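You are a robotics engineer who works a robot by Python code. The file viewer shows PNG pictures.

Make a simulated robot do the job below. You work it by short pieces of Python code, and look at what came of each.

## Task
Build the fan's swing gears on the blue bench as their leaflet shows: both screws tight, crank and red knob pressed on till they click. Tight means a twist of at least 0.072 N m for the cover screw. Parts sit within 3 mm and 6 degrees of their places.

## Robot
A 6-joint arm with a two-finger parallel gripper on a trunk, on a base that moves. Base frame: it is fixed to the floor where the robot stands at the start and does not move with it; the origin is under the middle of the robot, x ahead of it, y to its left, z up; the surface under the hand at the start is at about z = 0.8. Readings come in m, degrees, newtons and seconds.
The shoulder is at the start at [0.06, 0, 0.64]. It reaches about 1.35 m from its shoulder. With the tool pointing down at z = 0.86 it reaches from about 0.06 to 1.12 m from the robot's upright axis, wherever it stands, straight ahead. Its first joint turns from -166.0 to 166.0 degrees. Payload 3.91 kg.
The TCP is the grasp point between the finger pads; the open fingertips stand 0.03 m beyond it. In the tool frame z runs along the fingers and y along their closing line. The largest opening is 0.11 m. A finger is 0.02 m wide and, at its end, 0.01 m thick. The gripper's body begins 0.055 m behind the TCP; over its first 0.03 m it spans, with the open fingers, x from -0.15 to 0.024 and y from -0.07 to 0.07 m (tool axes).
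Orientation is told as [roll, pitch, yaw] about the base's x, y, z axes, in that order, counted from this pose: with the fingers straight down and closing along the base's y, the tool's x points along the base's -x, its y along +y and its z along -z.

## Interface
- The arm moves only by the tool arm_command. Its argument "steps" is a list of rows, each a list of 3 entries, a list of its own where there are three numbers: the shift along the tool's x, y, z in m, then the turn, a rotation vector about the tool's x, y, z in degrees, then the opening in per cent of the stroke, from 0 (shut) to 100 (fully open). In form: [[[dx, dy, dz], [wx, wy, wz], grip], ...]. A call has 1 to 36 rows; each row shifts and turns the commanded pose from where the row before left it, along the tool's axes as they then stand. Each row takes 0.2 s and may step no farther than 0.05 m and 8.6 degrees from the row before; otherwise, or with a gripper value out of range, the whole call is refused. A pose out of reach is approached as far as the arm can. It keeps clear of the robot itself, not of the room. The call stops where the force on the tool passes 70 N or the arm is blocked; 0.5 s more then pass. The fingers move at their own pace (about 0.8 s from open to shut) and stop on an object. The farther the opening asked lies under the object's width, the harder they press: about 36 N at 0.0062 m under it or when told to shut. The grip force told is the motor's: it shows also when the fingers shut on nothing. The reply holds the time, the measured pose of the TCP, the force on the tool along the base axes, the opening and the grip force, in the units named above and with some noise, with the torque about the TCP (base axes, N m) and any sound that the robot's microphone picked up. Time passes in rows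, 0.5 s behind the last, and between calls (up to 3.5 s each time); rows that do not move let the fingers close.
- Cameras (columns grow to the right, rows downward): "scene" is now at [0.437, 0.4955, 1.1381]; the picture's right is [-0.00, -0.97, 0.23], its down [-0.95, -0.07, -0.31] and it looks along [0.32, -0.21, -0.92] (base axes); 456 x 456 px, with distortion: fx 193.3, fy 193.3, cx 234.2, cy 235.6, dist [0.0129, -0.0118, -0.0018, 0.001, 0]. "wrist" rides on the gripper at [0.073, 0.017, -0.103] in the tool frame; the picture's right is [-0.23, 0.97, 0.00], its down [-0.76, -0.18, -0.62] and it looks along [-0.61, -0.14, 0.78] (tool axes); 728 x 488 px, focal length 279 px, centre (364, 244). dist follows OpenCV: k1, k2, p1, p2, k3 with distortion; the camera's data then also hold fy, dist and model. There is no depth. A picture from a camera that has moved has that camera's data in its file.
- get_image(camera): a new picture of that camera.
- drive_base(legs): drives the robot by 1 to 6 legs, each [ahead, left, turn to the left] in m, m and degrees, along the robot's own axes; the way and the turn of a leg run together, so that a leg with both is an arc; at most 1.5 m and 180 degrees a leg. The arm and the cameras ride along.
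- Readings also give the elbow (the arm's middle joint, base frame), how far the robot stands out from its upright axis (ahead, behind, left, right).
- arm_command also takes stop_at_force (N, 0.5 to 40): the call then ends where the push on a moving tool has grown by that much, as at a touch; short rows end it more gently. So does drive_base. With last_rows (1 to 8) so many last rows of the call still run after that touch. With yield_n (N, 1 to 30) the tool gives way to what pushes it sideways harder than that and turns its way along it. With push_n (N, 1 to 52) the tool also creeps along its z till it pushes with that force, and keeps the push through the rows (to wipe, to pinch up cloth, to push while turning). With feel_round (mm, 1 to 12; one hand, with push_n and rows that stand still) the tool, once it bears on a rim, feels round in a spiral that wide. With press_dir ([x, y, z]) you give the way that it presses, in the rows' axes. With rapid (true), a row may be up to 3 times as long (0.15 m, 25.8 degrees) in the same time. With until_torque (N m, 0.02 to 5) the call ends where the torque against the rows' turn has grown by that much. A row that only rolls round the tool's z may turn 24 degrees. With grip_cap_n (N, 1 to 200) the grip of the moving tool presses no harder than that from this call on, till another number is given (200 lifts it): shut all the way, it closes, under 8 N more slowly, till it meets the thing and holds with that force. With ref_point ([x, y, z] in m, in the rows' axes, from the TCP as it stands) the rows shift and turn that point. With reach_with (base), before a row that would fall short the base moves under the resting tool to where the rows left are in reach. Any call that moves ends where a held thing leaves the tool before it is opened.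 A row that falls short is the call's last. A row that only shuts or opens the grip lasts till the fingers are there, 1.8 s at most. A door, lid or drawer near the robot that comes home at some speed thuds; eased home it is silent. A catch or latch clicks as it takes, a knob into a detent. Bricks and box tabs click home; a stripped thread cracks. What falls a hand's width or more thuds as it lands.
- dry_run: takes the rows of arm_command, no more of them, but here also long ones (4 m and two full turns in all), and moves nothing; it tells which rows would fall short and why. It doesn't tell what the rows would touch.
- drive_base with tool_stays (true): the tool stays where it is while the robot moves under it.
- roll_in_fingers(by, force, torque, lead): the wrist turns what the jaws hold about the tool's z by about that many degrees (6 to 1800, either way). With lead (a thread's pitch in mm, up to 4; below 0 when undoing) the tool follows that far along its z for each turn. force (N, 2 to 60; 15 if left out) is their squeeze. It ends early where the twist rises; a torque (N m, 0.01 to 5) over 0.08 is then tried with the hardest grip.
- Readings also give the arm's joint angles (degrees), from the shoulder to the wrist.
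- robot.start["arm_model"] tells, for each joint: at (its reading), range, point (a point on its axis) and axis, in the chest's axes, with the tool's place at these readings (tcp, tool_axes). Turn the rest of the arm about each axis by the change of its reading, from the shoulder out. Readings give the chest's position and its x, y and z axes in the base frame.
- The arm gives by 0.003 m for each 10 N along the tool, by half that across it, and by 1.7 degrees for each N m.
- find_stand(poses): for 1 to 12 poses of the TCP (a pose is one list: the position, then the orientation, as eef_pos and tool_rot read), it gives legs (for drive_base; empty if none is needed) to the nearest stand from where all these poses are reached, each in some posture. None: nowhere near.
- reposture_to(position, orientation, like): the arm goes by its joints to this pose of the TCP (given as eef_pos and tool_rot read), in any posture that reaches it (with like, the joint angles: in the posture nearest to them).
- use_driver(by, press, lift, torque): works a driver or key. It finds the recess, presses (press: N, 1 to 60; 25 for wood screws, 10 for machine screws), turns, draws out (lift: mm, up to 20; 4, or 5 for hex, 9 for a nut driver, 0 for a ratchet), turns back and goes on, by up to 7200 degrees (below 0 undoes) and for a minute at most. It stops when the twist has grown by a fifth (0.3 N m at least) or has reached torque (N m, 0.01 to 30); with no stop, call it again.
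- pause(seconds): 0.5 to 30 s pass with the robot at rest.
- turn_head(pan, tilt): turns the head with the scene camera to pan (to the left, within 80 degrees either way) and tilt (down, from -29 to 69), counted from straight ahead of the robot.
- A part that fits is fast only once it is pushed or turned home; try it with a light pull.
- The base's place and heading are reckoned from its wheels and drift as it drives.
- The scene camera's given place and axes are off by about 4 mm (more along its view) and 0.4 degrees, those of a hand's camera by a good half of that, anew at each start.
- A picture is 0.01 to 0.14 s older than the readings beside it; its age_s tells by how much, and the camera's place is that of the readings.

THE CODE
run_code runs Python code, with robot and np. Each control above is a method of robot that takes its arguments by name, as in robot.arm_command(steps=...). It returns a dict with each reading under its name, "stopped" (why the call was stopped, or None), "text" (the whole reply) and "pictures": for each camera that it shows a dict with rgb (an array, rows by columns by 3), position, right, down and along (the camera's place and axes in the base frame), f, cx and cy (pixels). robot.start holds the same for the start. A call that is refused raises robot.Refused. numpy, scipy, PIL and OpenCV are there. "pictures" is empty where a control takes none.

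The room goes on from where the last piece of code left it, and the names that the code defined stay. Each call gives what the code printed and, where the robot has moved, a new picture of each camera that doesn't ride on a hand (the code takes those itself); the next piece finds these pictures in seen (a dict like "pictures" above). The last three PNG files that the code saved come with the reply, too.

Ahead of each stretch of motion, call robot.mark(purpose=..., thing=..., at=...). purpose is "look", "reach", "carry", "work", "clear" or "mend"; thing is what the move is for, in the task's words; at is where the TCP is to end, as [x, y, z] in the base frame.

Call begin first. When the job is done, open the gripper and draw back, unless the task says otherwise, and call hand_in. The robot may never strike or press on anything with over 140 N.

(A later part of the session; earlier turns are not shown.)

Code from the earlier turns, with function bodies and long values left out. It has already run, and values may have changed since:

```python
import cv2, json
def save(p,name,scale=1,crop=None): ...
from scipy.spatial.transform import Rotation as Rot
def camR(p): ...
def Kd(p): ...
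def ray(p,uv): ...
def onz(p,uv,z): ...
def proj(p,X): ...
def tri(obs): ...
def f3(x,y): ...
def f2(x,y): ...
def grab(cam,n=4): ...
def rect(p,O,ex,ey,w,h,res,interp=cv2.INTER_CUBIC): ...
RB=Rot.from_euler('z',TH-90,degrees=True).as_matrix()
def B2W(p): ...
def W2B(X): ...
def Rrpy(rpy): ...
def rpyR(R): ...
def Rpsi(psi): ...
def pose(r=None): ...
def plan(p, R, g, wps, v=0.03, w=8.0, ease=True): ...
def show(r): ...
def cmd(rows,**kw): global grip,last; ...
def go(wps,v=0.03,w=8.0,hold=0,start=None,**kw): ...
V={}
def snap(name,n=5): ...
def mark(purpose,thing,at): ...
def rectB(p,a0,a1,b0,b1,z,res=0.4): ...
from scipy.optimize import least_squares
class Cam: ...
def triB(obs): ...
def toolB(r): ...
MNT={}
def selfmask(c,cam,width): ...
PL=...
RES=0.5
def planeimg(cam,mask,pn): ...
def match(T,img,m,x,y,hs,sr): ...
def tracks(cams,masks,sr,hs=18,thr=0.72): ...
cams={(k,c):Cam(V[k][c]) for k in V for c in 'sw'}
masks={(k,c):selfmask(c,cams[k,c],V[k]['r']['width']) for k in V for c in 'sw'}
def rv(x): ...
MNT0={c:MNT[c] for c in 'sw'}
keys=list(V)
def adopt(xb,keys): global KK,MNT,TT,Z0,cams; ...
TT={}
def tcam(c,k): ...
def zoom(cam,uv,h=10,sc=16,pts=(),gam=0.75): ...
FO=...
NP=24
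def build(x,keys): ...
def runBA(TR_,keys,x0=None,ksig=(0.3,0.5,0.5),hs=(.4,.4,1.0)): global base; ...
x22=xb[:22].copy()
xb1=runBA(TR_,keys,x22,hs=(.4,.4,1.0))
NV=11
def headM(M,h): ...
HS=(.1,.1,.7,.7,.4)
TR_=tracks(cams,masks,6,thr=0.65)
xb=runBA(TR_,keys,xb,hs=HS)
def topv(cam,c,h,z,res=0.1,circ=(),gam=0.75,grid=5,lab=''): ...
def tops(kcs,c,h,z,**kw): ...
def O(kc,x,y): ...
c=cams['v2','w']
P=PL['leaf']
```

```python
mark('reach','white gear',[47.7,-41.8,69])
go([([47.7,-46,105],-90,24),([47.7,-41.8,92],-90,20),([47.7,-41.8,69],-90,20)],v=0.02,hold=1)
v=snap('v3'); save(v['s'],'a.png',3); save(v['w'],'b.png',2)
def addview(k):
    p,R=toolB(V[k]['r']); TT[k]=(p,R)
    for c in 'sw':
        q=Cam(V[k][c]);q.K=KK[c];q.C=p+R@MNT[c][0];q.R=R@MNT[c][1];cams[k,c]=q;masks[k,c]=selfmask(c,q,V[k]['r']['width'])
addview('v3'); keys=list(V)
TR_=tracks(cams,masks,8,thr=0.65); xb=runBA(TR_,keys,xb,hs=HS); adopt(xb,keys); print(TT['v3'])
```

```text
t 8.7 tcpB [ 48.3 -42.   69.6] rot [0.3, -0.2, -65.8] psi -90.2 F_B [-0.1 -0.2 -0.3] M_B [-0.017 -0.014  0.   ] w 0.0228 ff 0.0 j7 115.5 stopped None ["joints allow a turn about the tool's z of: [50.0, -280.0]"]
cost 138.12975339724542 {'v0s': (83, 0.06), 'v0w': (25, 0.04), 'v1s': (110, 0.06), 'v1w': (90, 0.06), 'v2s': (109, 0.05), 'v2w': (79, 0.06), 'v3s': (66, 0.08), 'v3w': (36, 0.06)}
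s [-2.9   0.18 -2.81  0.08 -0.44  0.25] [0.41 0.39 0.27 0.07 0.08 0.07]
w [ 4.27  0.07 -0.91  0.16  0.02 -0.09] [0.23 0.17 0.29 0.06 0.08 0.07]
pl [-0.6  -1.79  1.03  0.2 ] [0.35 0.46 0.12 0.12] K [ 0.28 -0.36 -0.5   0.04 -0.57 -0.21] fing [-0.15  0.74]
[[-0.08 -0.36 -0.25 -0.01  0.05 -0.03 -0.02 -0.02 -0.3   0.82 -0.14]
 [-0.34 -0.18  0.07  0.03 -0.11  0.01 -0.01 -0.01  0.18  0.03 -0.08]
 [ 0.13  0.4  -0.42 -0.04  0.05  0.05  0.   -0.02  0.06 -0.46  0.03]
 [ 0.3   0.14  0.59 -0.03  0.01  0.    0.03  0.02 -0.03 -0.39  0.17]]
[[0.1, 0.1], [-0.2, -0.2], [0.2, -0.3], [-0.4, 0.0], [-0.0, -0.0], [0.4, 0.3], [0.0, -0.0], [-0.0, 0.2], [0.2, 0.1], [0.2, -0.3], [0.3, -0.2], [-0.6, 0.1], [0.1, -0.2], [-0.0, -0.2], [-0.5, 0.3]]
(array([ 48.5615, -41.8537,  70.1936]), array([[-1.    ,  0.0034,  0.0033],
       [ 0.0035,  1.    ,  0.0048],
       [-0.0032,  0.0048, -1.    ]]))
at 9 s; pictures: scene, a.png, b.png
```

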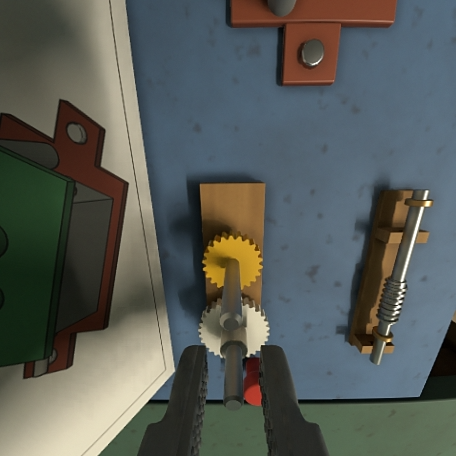

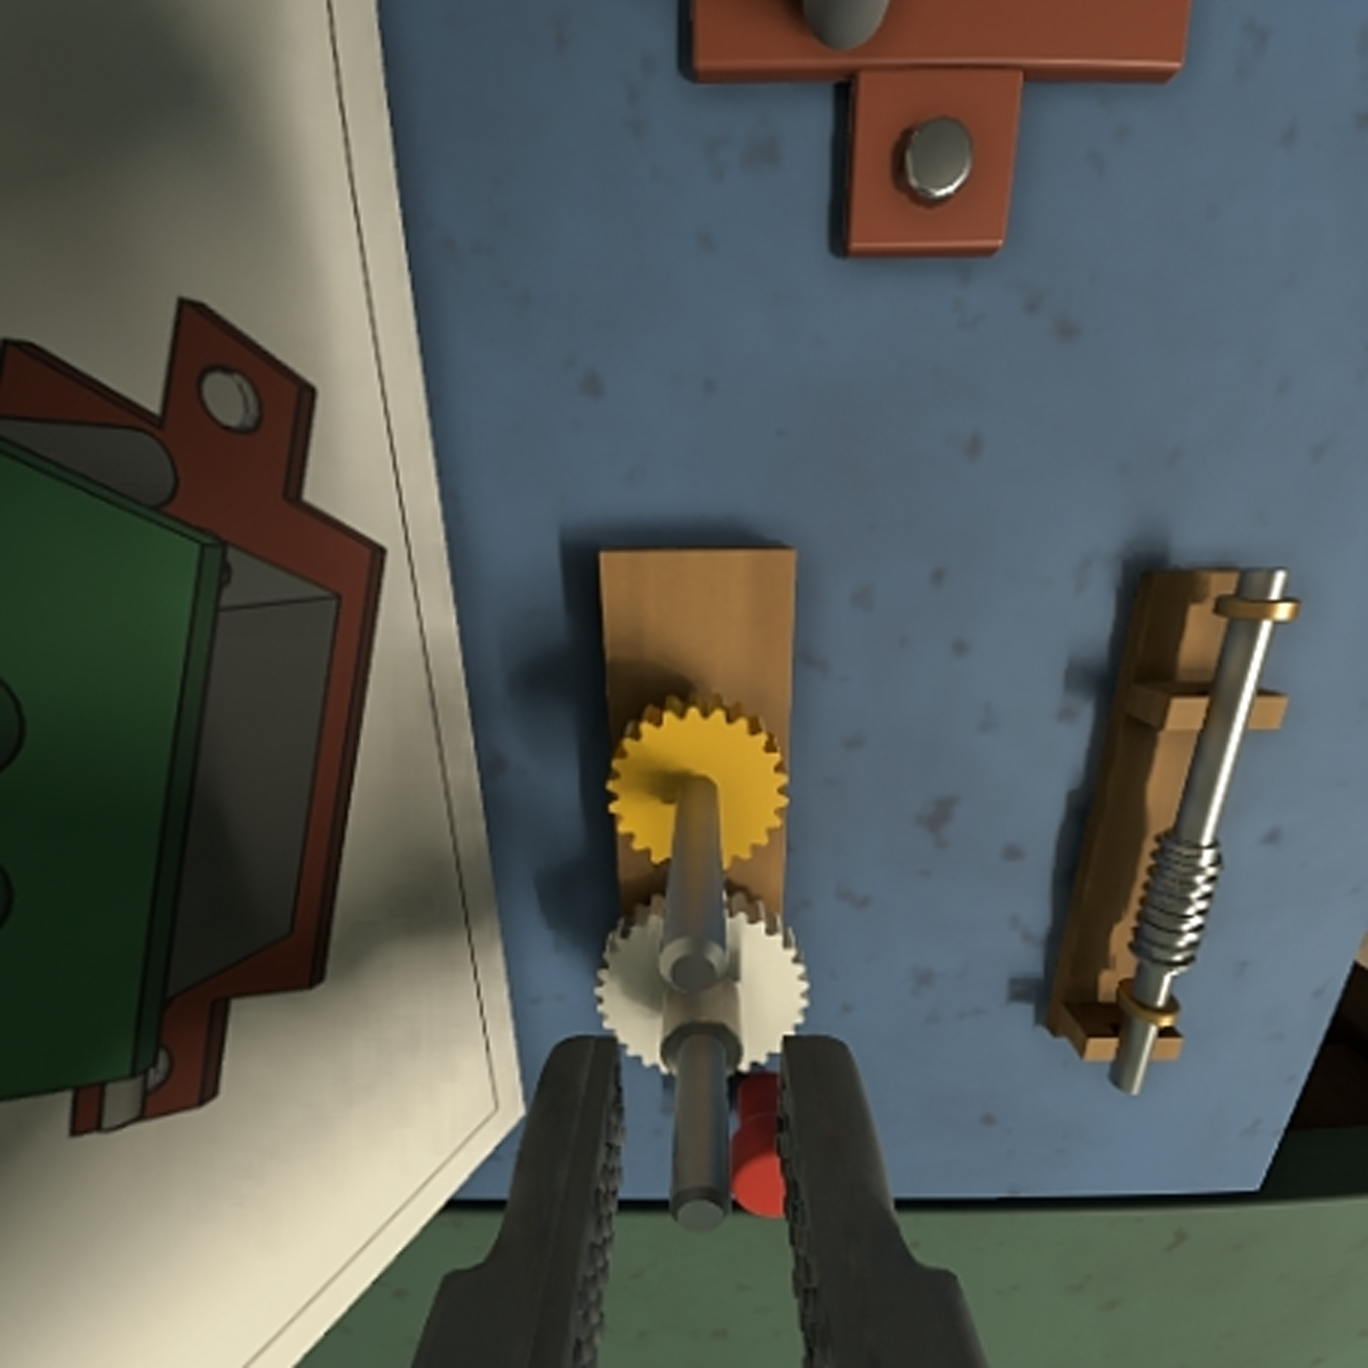

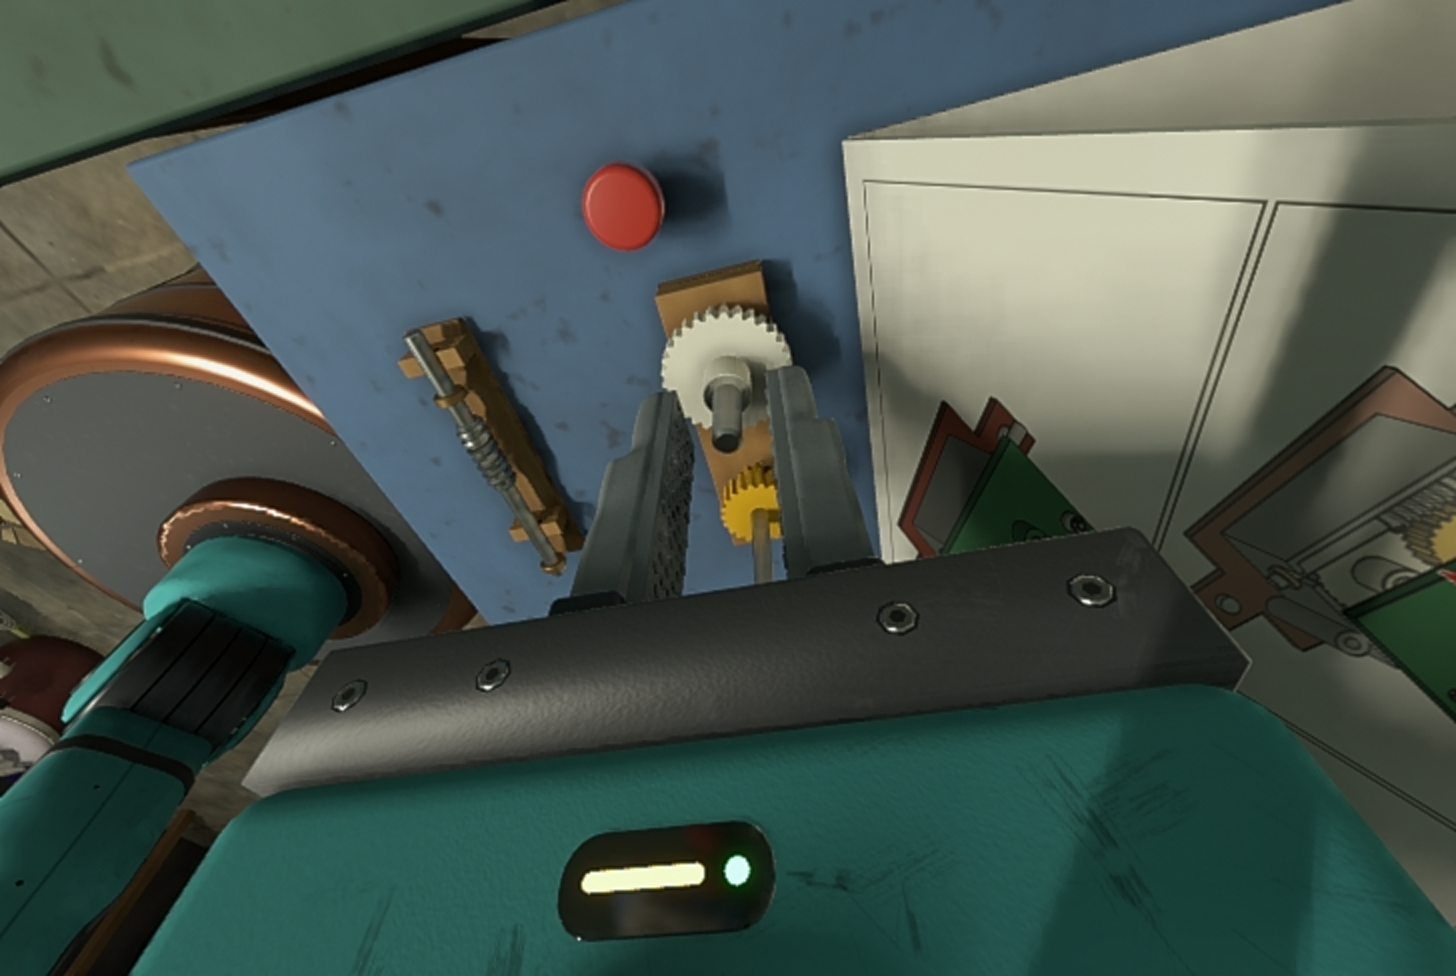

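```python
# bench/leaflet mosaic for localising later pictures
MAP={pn:[0,0] for pn in PL}
def addmap(k):
    for c in 'sw':
        for pn,P in PL.items():
            d,m=planeimg(cams[k,c],masks[k,c],pn); H,W=d.shape
            X=P['O']+RES*(np.arange(0,W,8)[None,:,None]*P['ex']+np.arange(0,H,8)[:,None,None]*P['ey'])
            u=cams[k,c].proj(X);J=np.stack([cams[k,c].proj(X+P['ex'])-u,cams[k,c].proj(X+P['ey'])-u],-1)
            s=np.minimum(np.linalg.svd(J,compute_uv=False)[...,1],2.0)
            w=cv2.resize(s,(W,H))**4*m
            MAP[pn][0]=MAP[pn][0]+w*d;MAP[pn][1]=MAP[pn][1]+w
for k in keys: addmap(k)
HD=xb[NP+NV*3+6:NP+NV*4].copy()
def locate(k,add=True,verbose=True):
    addview(k); p0,R0_=toolB(V[k]['r']); x=np.r_[np.zeros(6),HD]
    def mk(x):
        p=p0+x[:3];R=rv(x[3:6])@R0_;cs={}
        for c in 'sw':
            m=headM(MNT[c],x[6:]) if c=='s' else MNT[c];q=cams[k,c].copy();q.C=p+R@m[0];q.R=R@m[1];cs[c]=q
        return p,R,cs
    for it,sr in enumerate((10,4)):
        p,R,cs=mk(x);ob={c:([],[]) for c in 'sw'};hs=16
        for pn,P in PL.items():
            M=(MAP[pn][0]/np.maximum(MAP[pn][1],1e-6)).astype(np.float32);mm=MAP[pn][1]>0.3
            for c in 'sw':
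                d,m=planeimg(cs[c],masks[k,c],pn);H,W=d.shape;st=20 if pn=='bench' else 30
                for y in range(hs+2,H-hs-2,st):
                    for xx in range(hs+2,W-hs-2,st):
                        sl=np.s_[y-hs:y+hs+1,xx-hs:xx+hs+1]
                        if mm[sl].mean()<0.98 or m[sl].mean()<0.97 or M[sl].std()<(0.005 if pn=='bench' else 0.03): continue
                        r=match(M[sl],d,m,xx,y,hs,sr)
                        if r and r[2]>(0.7 if pn=='bench' else 0.85):
                            ob[c][0].append(P['O']+RES*(xx*P['ex']+y*P['ey']));ob[c][1].append(cs[c].proj(P['O']+RES*(r[0]*P['ex']+r[1]*P['ey'])))
        ob={c:(np.array(v[0]),np.array(v[1])) for c,v in ob.items() if v[0]}
        def res(x,raw=False):
            cs=mk(x)[2];rr={c:cs[c].proj(X)-uv for c,(X,uv) in ob.items()}
            if raw: return rr
            r=np.concatenate([a.ravel() for a in rr.values()]+[np.zeros(0)])/0.15
            return np.r_[np.sign(r)*np.sqrt(np.log1p(r*r)),(x-np.r_[np.zeros(6),HD])/np.array([.8,.8,.8,.15,.15,.15,.05,.05,.4,.4,.3])]
        if it==0:
            x=least_squares(lambda x:np.r_[np.concatenate([a.ravel() for a in res(x,True).values()]+[np.zeros(0)]),res(x)[-11:]*0.3],x,loss='soft_l1').x
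        s=least_squares(res,x);x=s.x
    p,R,cs=mk(x);TT[k]=(p,R)
    for c in 'sw': cams[k,c]=cs[c]
    sd=np.sqrt(np.diag(np.linalg.inv(s.jac.T@s.jac)))
    if verbose: print(k,'tcp',p.round(2),'tip',(p+R[:,2]*30).round(2),'rpy',rpyR(RB@R).round(2),'corr',x[:6].round(2),'sd',sd[:3].round(2),'head',(x[6:]-HD).round(2),{c:(len(r),round(float(np.median(np.linalg.norm(r,axis=1))),2)) for c,r in res(x,True).items()})
    if add: addmap(k)
    return p,R
def look(k,n=5,pics=True,add=True):
    v=snap(k,n); locate(k,add)
    if pics: save(v['s'],'a.png',3); save(v['w'],'b.png',2)
locate('v3',add=False)
print('white top',triB([O('v3s',699,1213),O('v3w',726,438)]))
Z=lambda g,n=1:[[[0,0,0],[0,0,0],g]]*n
cmd(Z(0,2))
mark('carry','white gear',[250,-73,70])
p=W2B(pose()[0])
go([([p[0],p[1],118],-90,0),([56,-50,136],-90,0),([95,-66,142],-90,0),([215,-73,135],-90,0),([236,-73,122],-90,0)],v=0.025,hold=1)
look('v4')
```

```text
v3 tcp [ 48.57 -41.83  70.19] tip [ 48.66 -41.68  40.19] rpy [  0.27  -0.18 -65.79] corr [ 0.3   0.16  0.59 -0.03  0.02  0.01] sd [0.02 0.03 0.02] head [-0.01 -0.    0.   -0.06 -0.01] {'s': (121, 0.05), 'w': (76, 0.06)}
white top (array([ 46.72, -41.71,  56.54]), [(0.3, 0.0), (0.2, -0.0)])
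t 9.5 tcpB [ 47.9 -41.7  69.7] rot [0.3, -0.3, -65.8] psi -90.2 F_B [ 0.2  0.1 -1.4] M_B [-0.007 -0.041  0.04 ] w 0.0065 ff 36.0 j7 115.5 stopped None ['mean force: [0.01, 0.11, 0.08]', "joints allow a turn about the tool's z of: [50.0, -280.0]"]
t 12.2 tcpB [221.3 -73.4 127.1] rot [-0.3, 0.2, -65.9] psi -90.3 F_B [ 0.4 -0.2 -0.3] M_B [ 0.008  0.018 -0.03 ] w 0.0002 ff 27.6 j7 102.3 stopped stopped in row 11: the held thing left the tool; the commanded pose is now the measured one ["joints allow a turn about the tool's z of: [70.0, -270.0]", 'stopped in row 11: the held thing left the tool; the commanded pose is now the measured one']
v4 tcp [222.1  -73.89 127.58] tip [221.97 -74.07  97.58] rpy [ -0.34   0.26 -65.79] corr [ 0.85 -0.54  0.48 -0.04  0.06  0.11] sd [0.08 0.08 0.07] head [ 0.    0.04 -0.02 -0.09  0.06] {'s': (119, 0.1), 'w': (81, 0.08)}
at 13 s; pictures: scene, a.png, b.png
```

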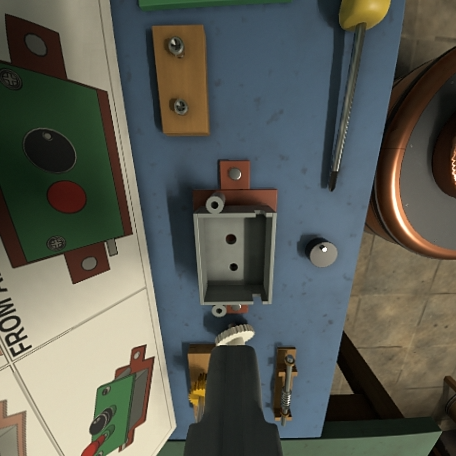

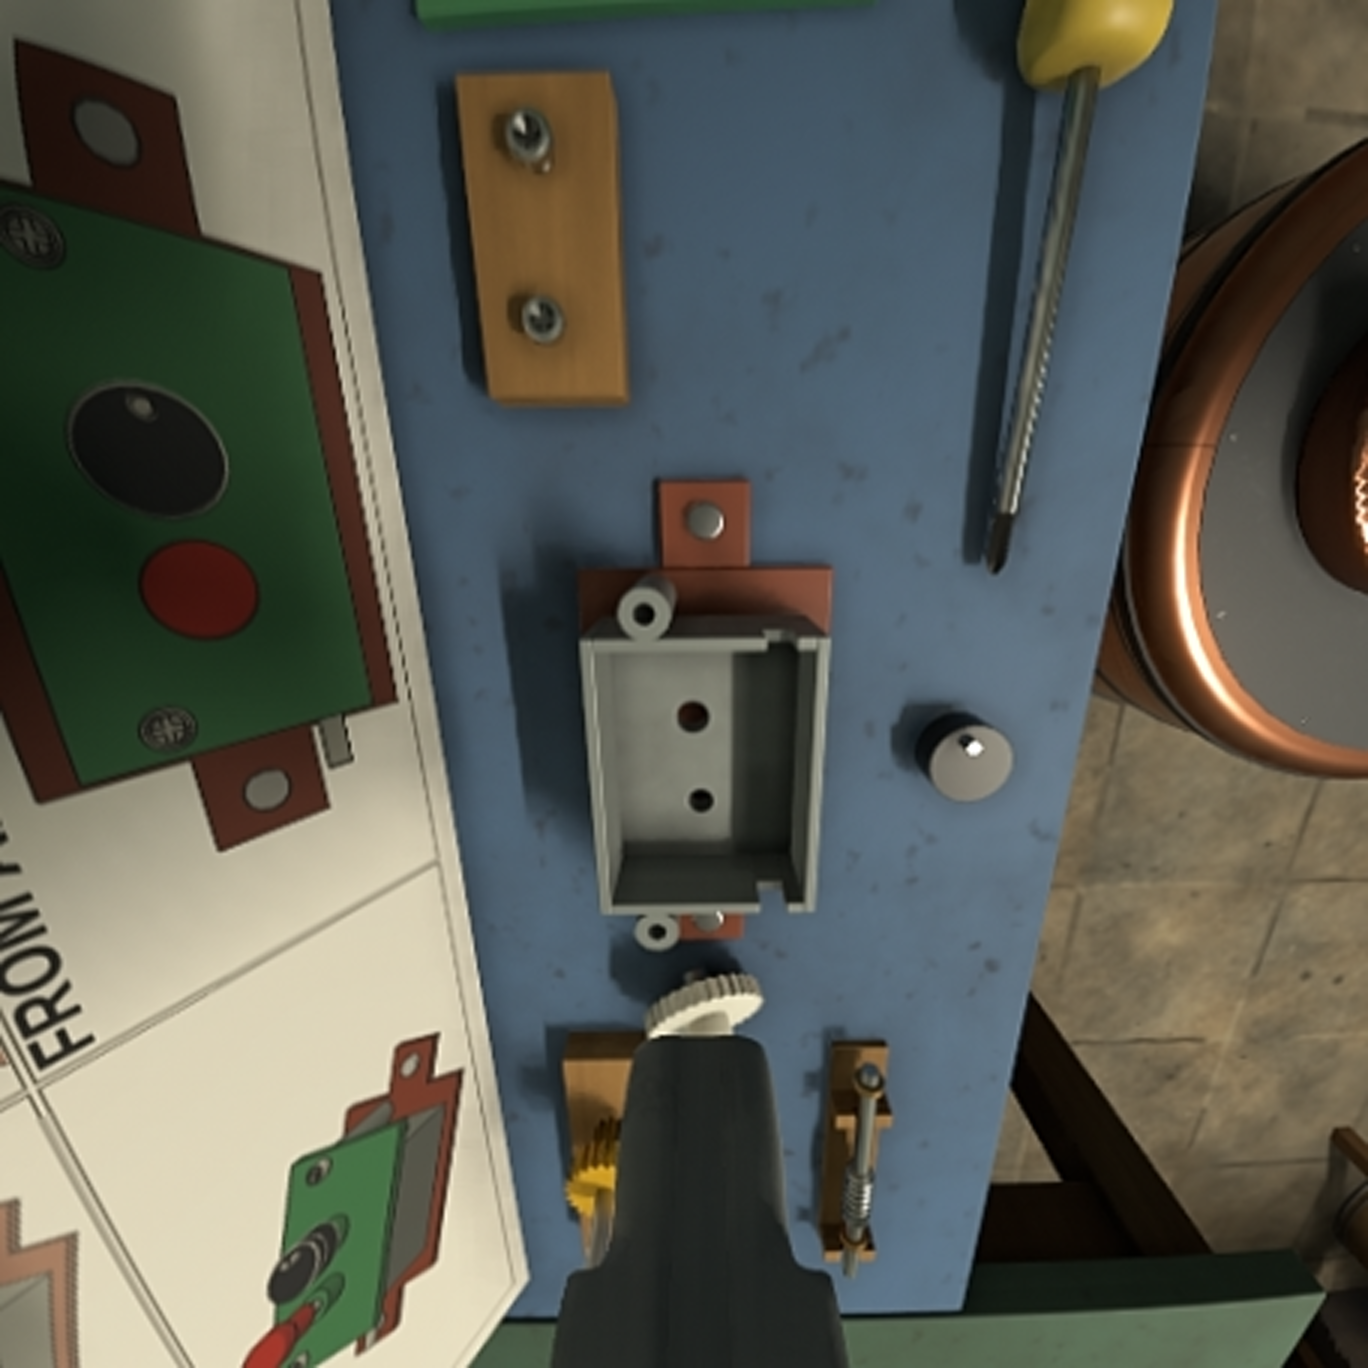

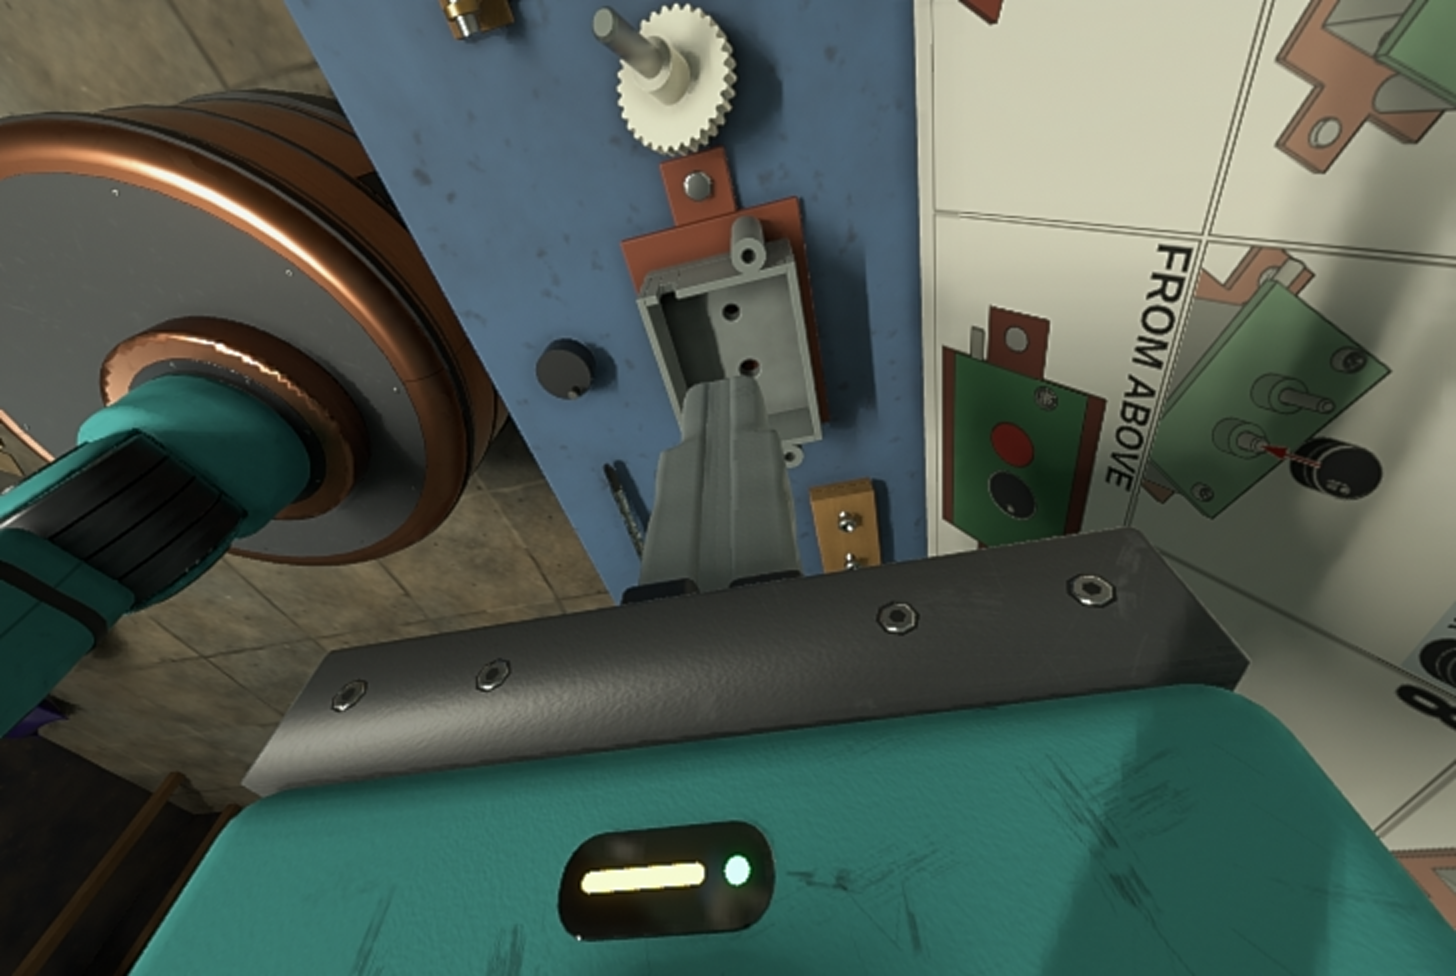

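```python
def view(kc,box,sc,pts=(),gam=0.8):
    cam=cams[kc[:-1],kc[-1]];x0,y0,x1,y1=box
    im=cv2.warpAffine(cam.rgb,np.array([[sc,0,-x0*sc],[0,sc,-y0*sc]],float),(int((x1-x0)*sc),int((y1-y0)*sc)),flags=cv2.INTER_CUBIC); im=(255*(im/255.)**gam).astype(np.uint8)
    cols=[(255,0,0),(0,255,255),(255,0,255),(0,255,0),(255,128,0)]
    for i,P in enumerate(pts):
        for q in cam.proj(np.atleast_2d(P)):
            if abs(q).max()<3000: cv2.circle(im,(int((q[0]-x0)*sc*16),int((q[1]-y0)*sc*16)),20,cols[i%5],-1,cv2.LINE_AA,4)
    cv2.putText(im,f'{kc} {x0},{y0} x{sc}',(2,12),0,0.45,(255,255,0),1); return im
def at(kc,X,h,sc,pts=(),**kw):
    u=np.round(cams[kc[:-1],kc[-1]].proj(X)).astype(int); hx,hy=(h,h) if np.isscalar(h) else h
    return view(kc,(u[0]-hx,u[1]-hy,u[0]+hx,u[1]+hy),sc,pts,**kw)
def circ(c,r,ax=(0,0,1),n=36):
    ax=np.array(ax,float);ax/=np.linalg.norm(ax);e1=np.cross(ax,[0,1,0.01]);e1/=np.linalg.norm(e1);e2=np.cross(ax,e1);t=np.linspace(0,2*np.pi,n,endpoint=False)[:,None]
    return np.array(c,float)+r*(np.cos(t)*e1+np.sin(t)*e2)
save(np.hstack([view('v4w',(285,0,380,90),8),view('v4s',(180,310,275,400),8)]),'a.png')
m=[circ((47.1,-41.6,19.7),20.3),circ((46.8,-41.7,56.5),3),circ((47,-41.6,35.5),6),circ((47.1,-41.6,13.7),20.3)]
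save(np.hstack([at('v3w',(47,-42,30),(42,60),8,m),at('v3s',(47,-42,33),(42,60),8,m)]),'b.png')
m=[circ((95.4,-42.3,32.6),13),circ((94.8,-42.2,67),3)]
save(view('v4s',(170,340,240,456),9,m),'c.png')
```

```text
at 13 s; pictures: a.png, b.png, c.png
```

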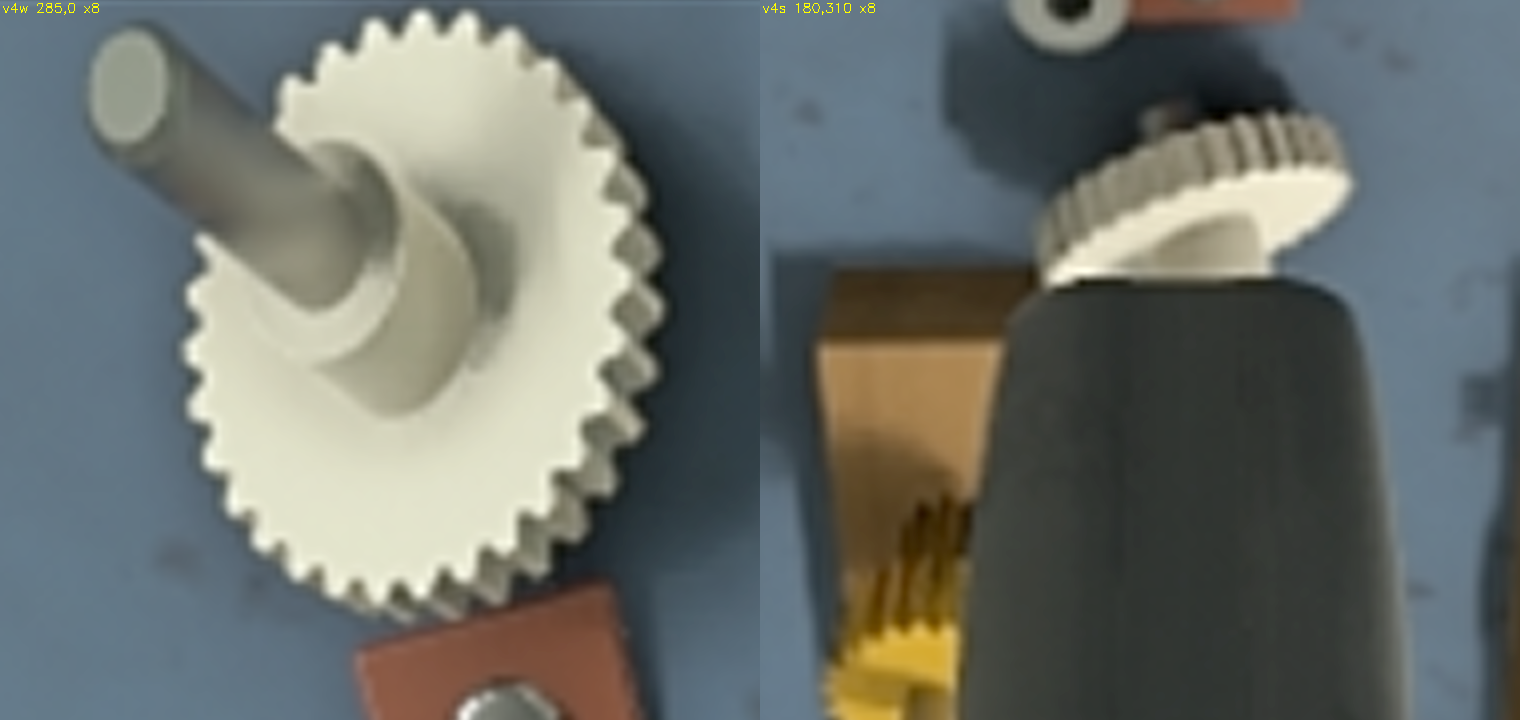

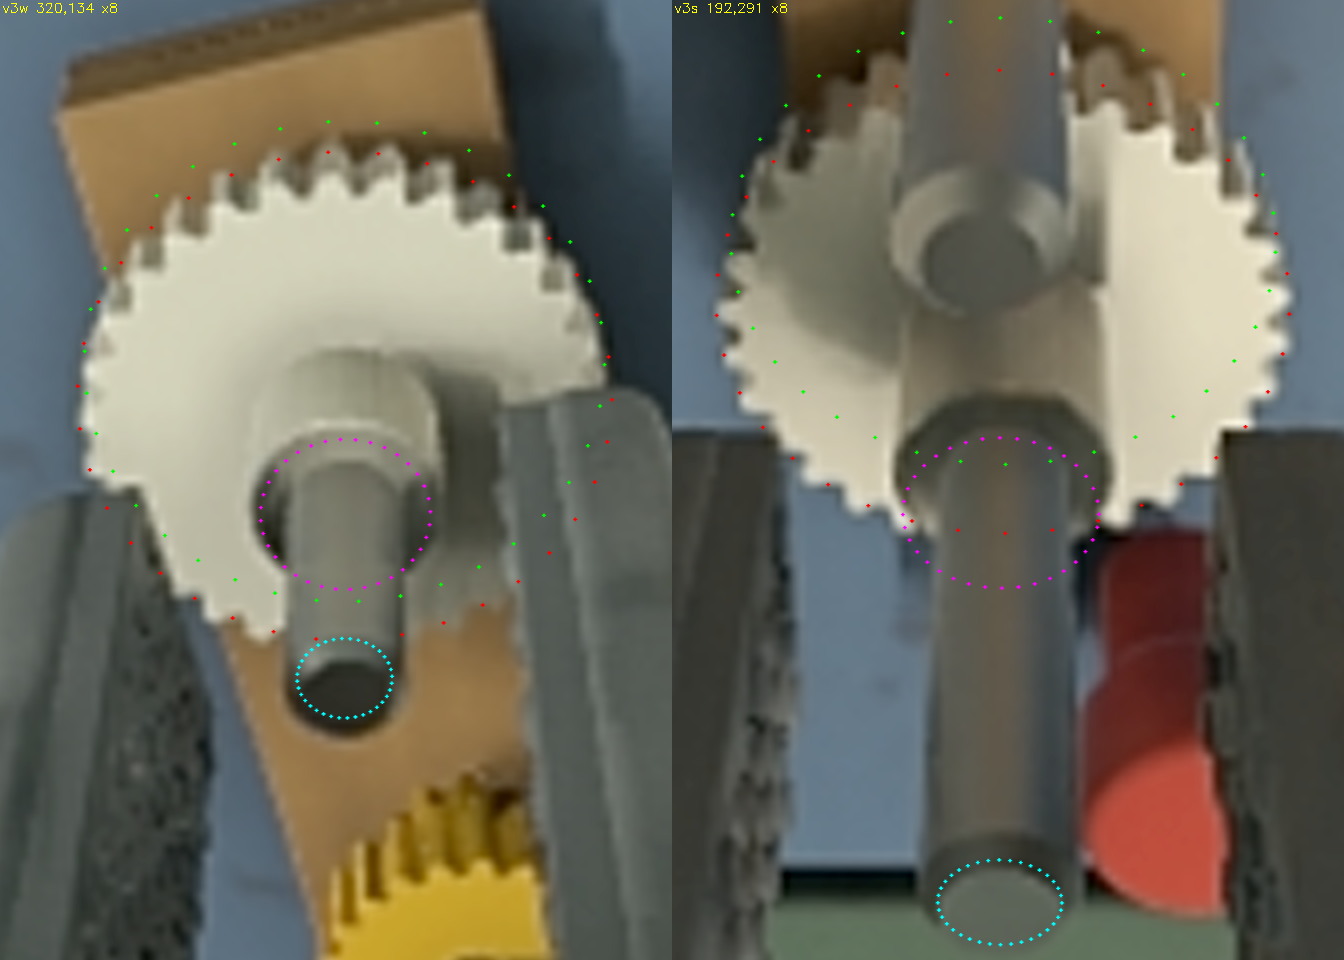

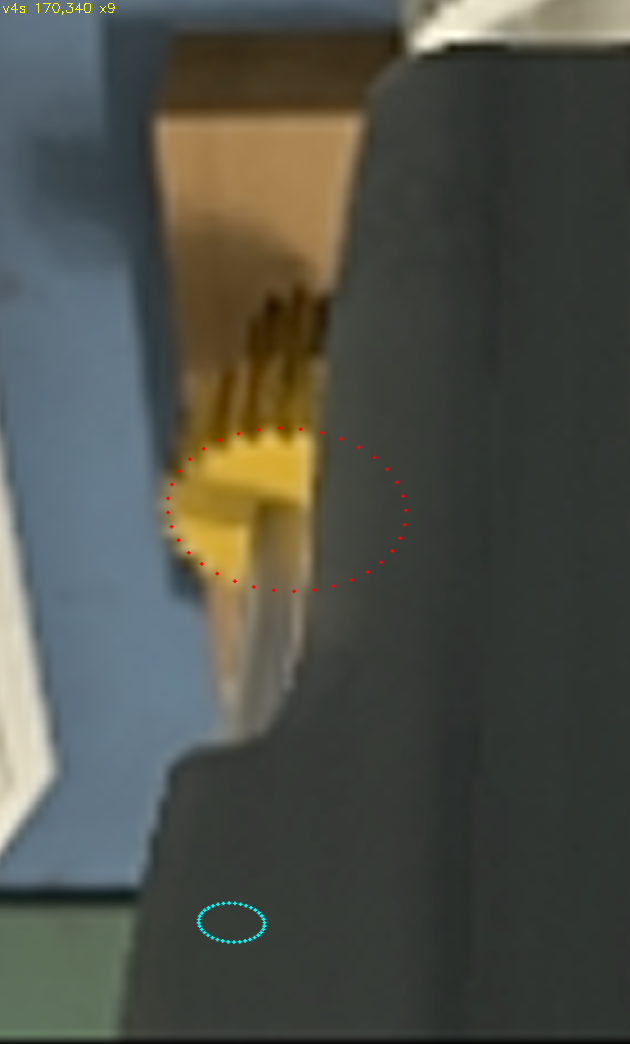

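```python
def C_(kc): return cams[kc[:-1],kc[-1]]
def px(pts,x0,y0,sc,off=0,offy=0): return (np.array(pts,float)-[off,offy])/sc+[x0,y0]
def axv(t): v=np.array([t[0],t[1],1.]); return v/np.linalg.norm(v)
def circres(cam,uv,c,r,ax):
    P=cam.proj(circ(c,r,ax,360));out=[]
    for u in uv:
        i=np.argmin(((P-u)**2).sum(1));t=P[(i+1)%360]-P[i-1];t/=np.linalg.norm(t);d=u-P[i];out.append(t[0]*d[1]-t[1]*d[0])
    return np.array(out)
w3=px([(262,637),(222,620),(184,592),(88,462),(84,420),(86,378),(95,335),(135,265),(168,230),(219,200),(272,180),(330,168),(388,172),(444,183),(494,205),(540,240),(575,290),(592,330)],320,134,8)
s3=px([(720,310),(724,352),(742,405),(778,452),(810,480),(850,510),(900,530),(1125,525),(1172,503),(1210,475),(1250,420),(1275,382),(1288,343),(1290,296),(1278,247),(1250,195),(1213,155),(1165,122),(1112,102),(880,108),(728,265)],192,291,8,672)
def f(x):
    ax=axv(x[3:5]);T=x[:3]+x[6]*ax
    return np.r_[circres(C_('v3w'),w3,x[:3],x[5],ax),circres(C_('v3s'),s3,x[:3],x[5],ax),2*(C_('v3w').proj(T)-px((344,692),320,134,8)),2*(C_('v3s').proj(T)-px((1000,908),192,291,8,672))]
s=least_squares(f,[47,-41.6,20,0,0,20,36],diff_step=None);print(s.x,np.abs(s.fun).max());rt,Lw=s.x[5:7]
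w4=px([(283,80),(330,45),(375,22),(422,12),(468,12),(512,30),(548,60),(582,98),(610,150),(622,210),(628,278),(625,345),(608,408),(582,465),(548,510),(508,555),(468,582),(425,595),(380,600),(335,592),(295,575),(256,545),(228,510),(205,462),(190,412),(186,352),(188,295),(197,238)],285,0,8)
s4=px([(1350,182),(1335,170),(1300,166),(1268,166),(1235,172),(1200,182),(1168,195),(1135,208),(1105,228),(1078,248),(1050,272),(1340,205),(1310,230),(1280,250)],180,310,8,760)
def f(x):
    ax=axv(x[3:5]);T=x[:3]+Lw*ax
    return np.r_[circres(C_('v4w'),w4,x[:3],rt,ax),circres(C_('v4s'),s4,x[:3],rt,ax),2*(C_('v4w').proj(T)-px((127,86),285,0,8))]
s=least_squares(f,[145,-78,15,-.3,-.3]);print(s.x,np.abs(s.fun).max());Gc=s.x[:3];Gax=axv(s.x[3:5]);print(Gax,np.degrees(np.arccos(Gax[2])),Gc+Lw*Gax)
print('holeR',triB([O('v4s',693,716),O('v4w',748,367)]));print('holeL',triB([O('v4s',701,800),O('v4w',731,311),O('v2s',675,49)]))
print('bossL',triB([O('v4s',657,932),O('v4w',747,256),O('v2s',608,129)]));print('bossR',triB([O('v4s',644,613),O('v4w',792,456)]))
save(np.vstack([tops(['v4s','v4w'],(240,-77),(52,32),36,res=0.14),tops(['v4s','v4w'],(240,-77),(52,32),12,res=0.14)]),'a.png')
```

```text
[ 47.3368 -41.6782  21.0506   0.0033  -0.0029  19.9124  36.0839] 0.671814435984029
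[148.3003 -75.9814  14.9253  -0.5225  -0.3455] 0.8087094760046143
[-0.4428 -0.2928  0.8475] 32.06416254515397 [132.3224 -86.548   45.5048]
holeR (array([252.46, -72.77,  10.2 ]), [(0.1, 0.0), (0.1, -0.0)])
holeL (array([226.62, -74.49,  11.12]), [(-0.2, 0.1), (-0.1, 0.3), (0.2, 0.5)])
bossL (array([200.2 , -62.61,  35.76]), [(0.1, 0.0), (0.2, 0.1), (0.1, 0.2)])
bossR (array([285.45, -61.71,  35.  ]), [(-1.0, -0.1), (-0.8, 0.0)])
at 13 s; pictures: a.png
```

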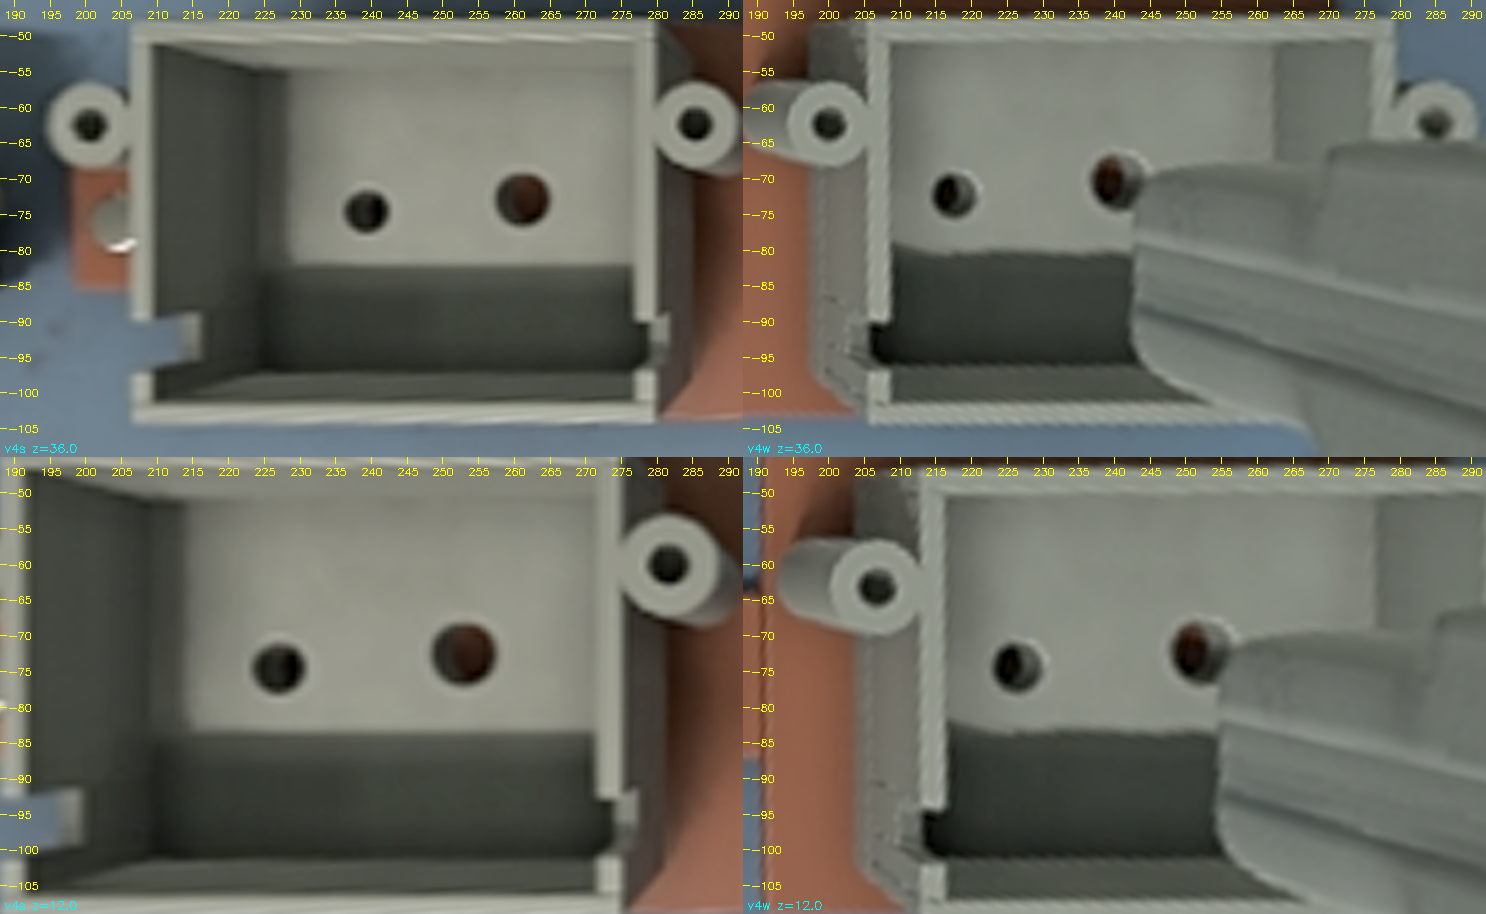

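```python
print(robot.dry_run(steps=Z(0,1)))
def Rtilt(up,psi):
    up=np.array(up,float)/np.linalg.norm(up);ax=np.cross([0,0,1],up);s=np.linalg.norm(ax)
    Q=Rot.from_rotvec(ax/s*np.arcsin(s)).as_matrix() if s>1e-9 else np.eye(3)
    return RB@Q@RB.T@Rpsi(psi)
Rg=Rtilt(Gax,-90);Pg=Gc+44.5*Gax
mark('mend','white gear',Pg)
go([(Pg+48*Gax+[12,3,8],Rtilt(Gax*0.9+[0,0,.1],-90),22),(Pg+32*Gax,Rg,22)],v=0.025,w=6,hold=1)
print(Pg+32*Gax,rpyR(Rg))
look('v5')
```

```text
{'stopped': None, 'text': 'every row is in reach', 'every row is in reach': '', 'pictures': {}}
t 15.0 tcpB [115.1 -99.   79.7] rot [18.9, -26.1, -70.1] psi -94.5 F_B [-0.   0.2  0. ] M_B [-0.036  0.017  0.03 ] w 0.0238 ff 0.1 j7 134.3 stopped None ["joints allow a turn about the tool's z of: [30.0, -300.0]"]
[114.4262 -98.3831  79.7556] [ 19.0623 -26.2826 -70.0896]
v5 tcp [115.6  -99.49  80.92] tip [128.75 -90.77  55.41] rpy [ 18.89 -26.   -70.05] corr [ 0.51 -0.5   1.22 -0.    0.1   0.05] sd [0.02 0.03 0.02] head [-0.03 -0.05  0.62 -0.46 -1.03] {'s': (167, 0.12), 'w': (118, 0.17)}
at 15 s; pictures: scene, a.png, b.png
```

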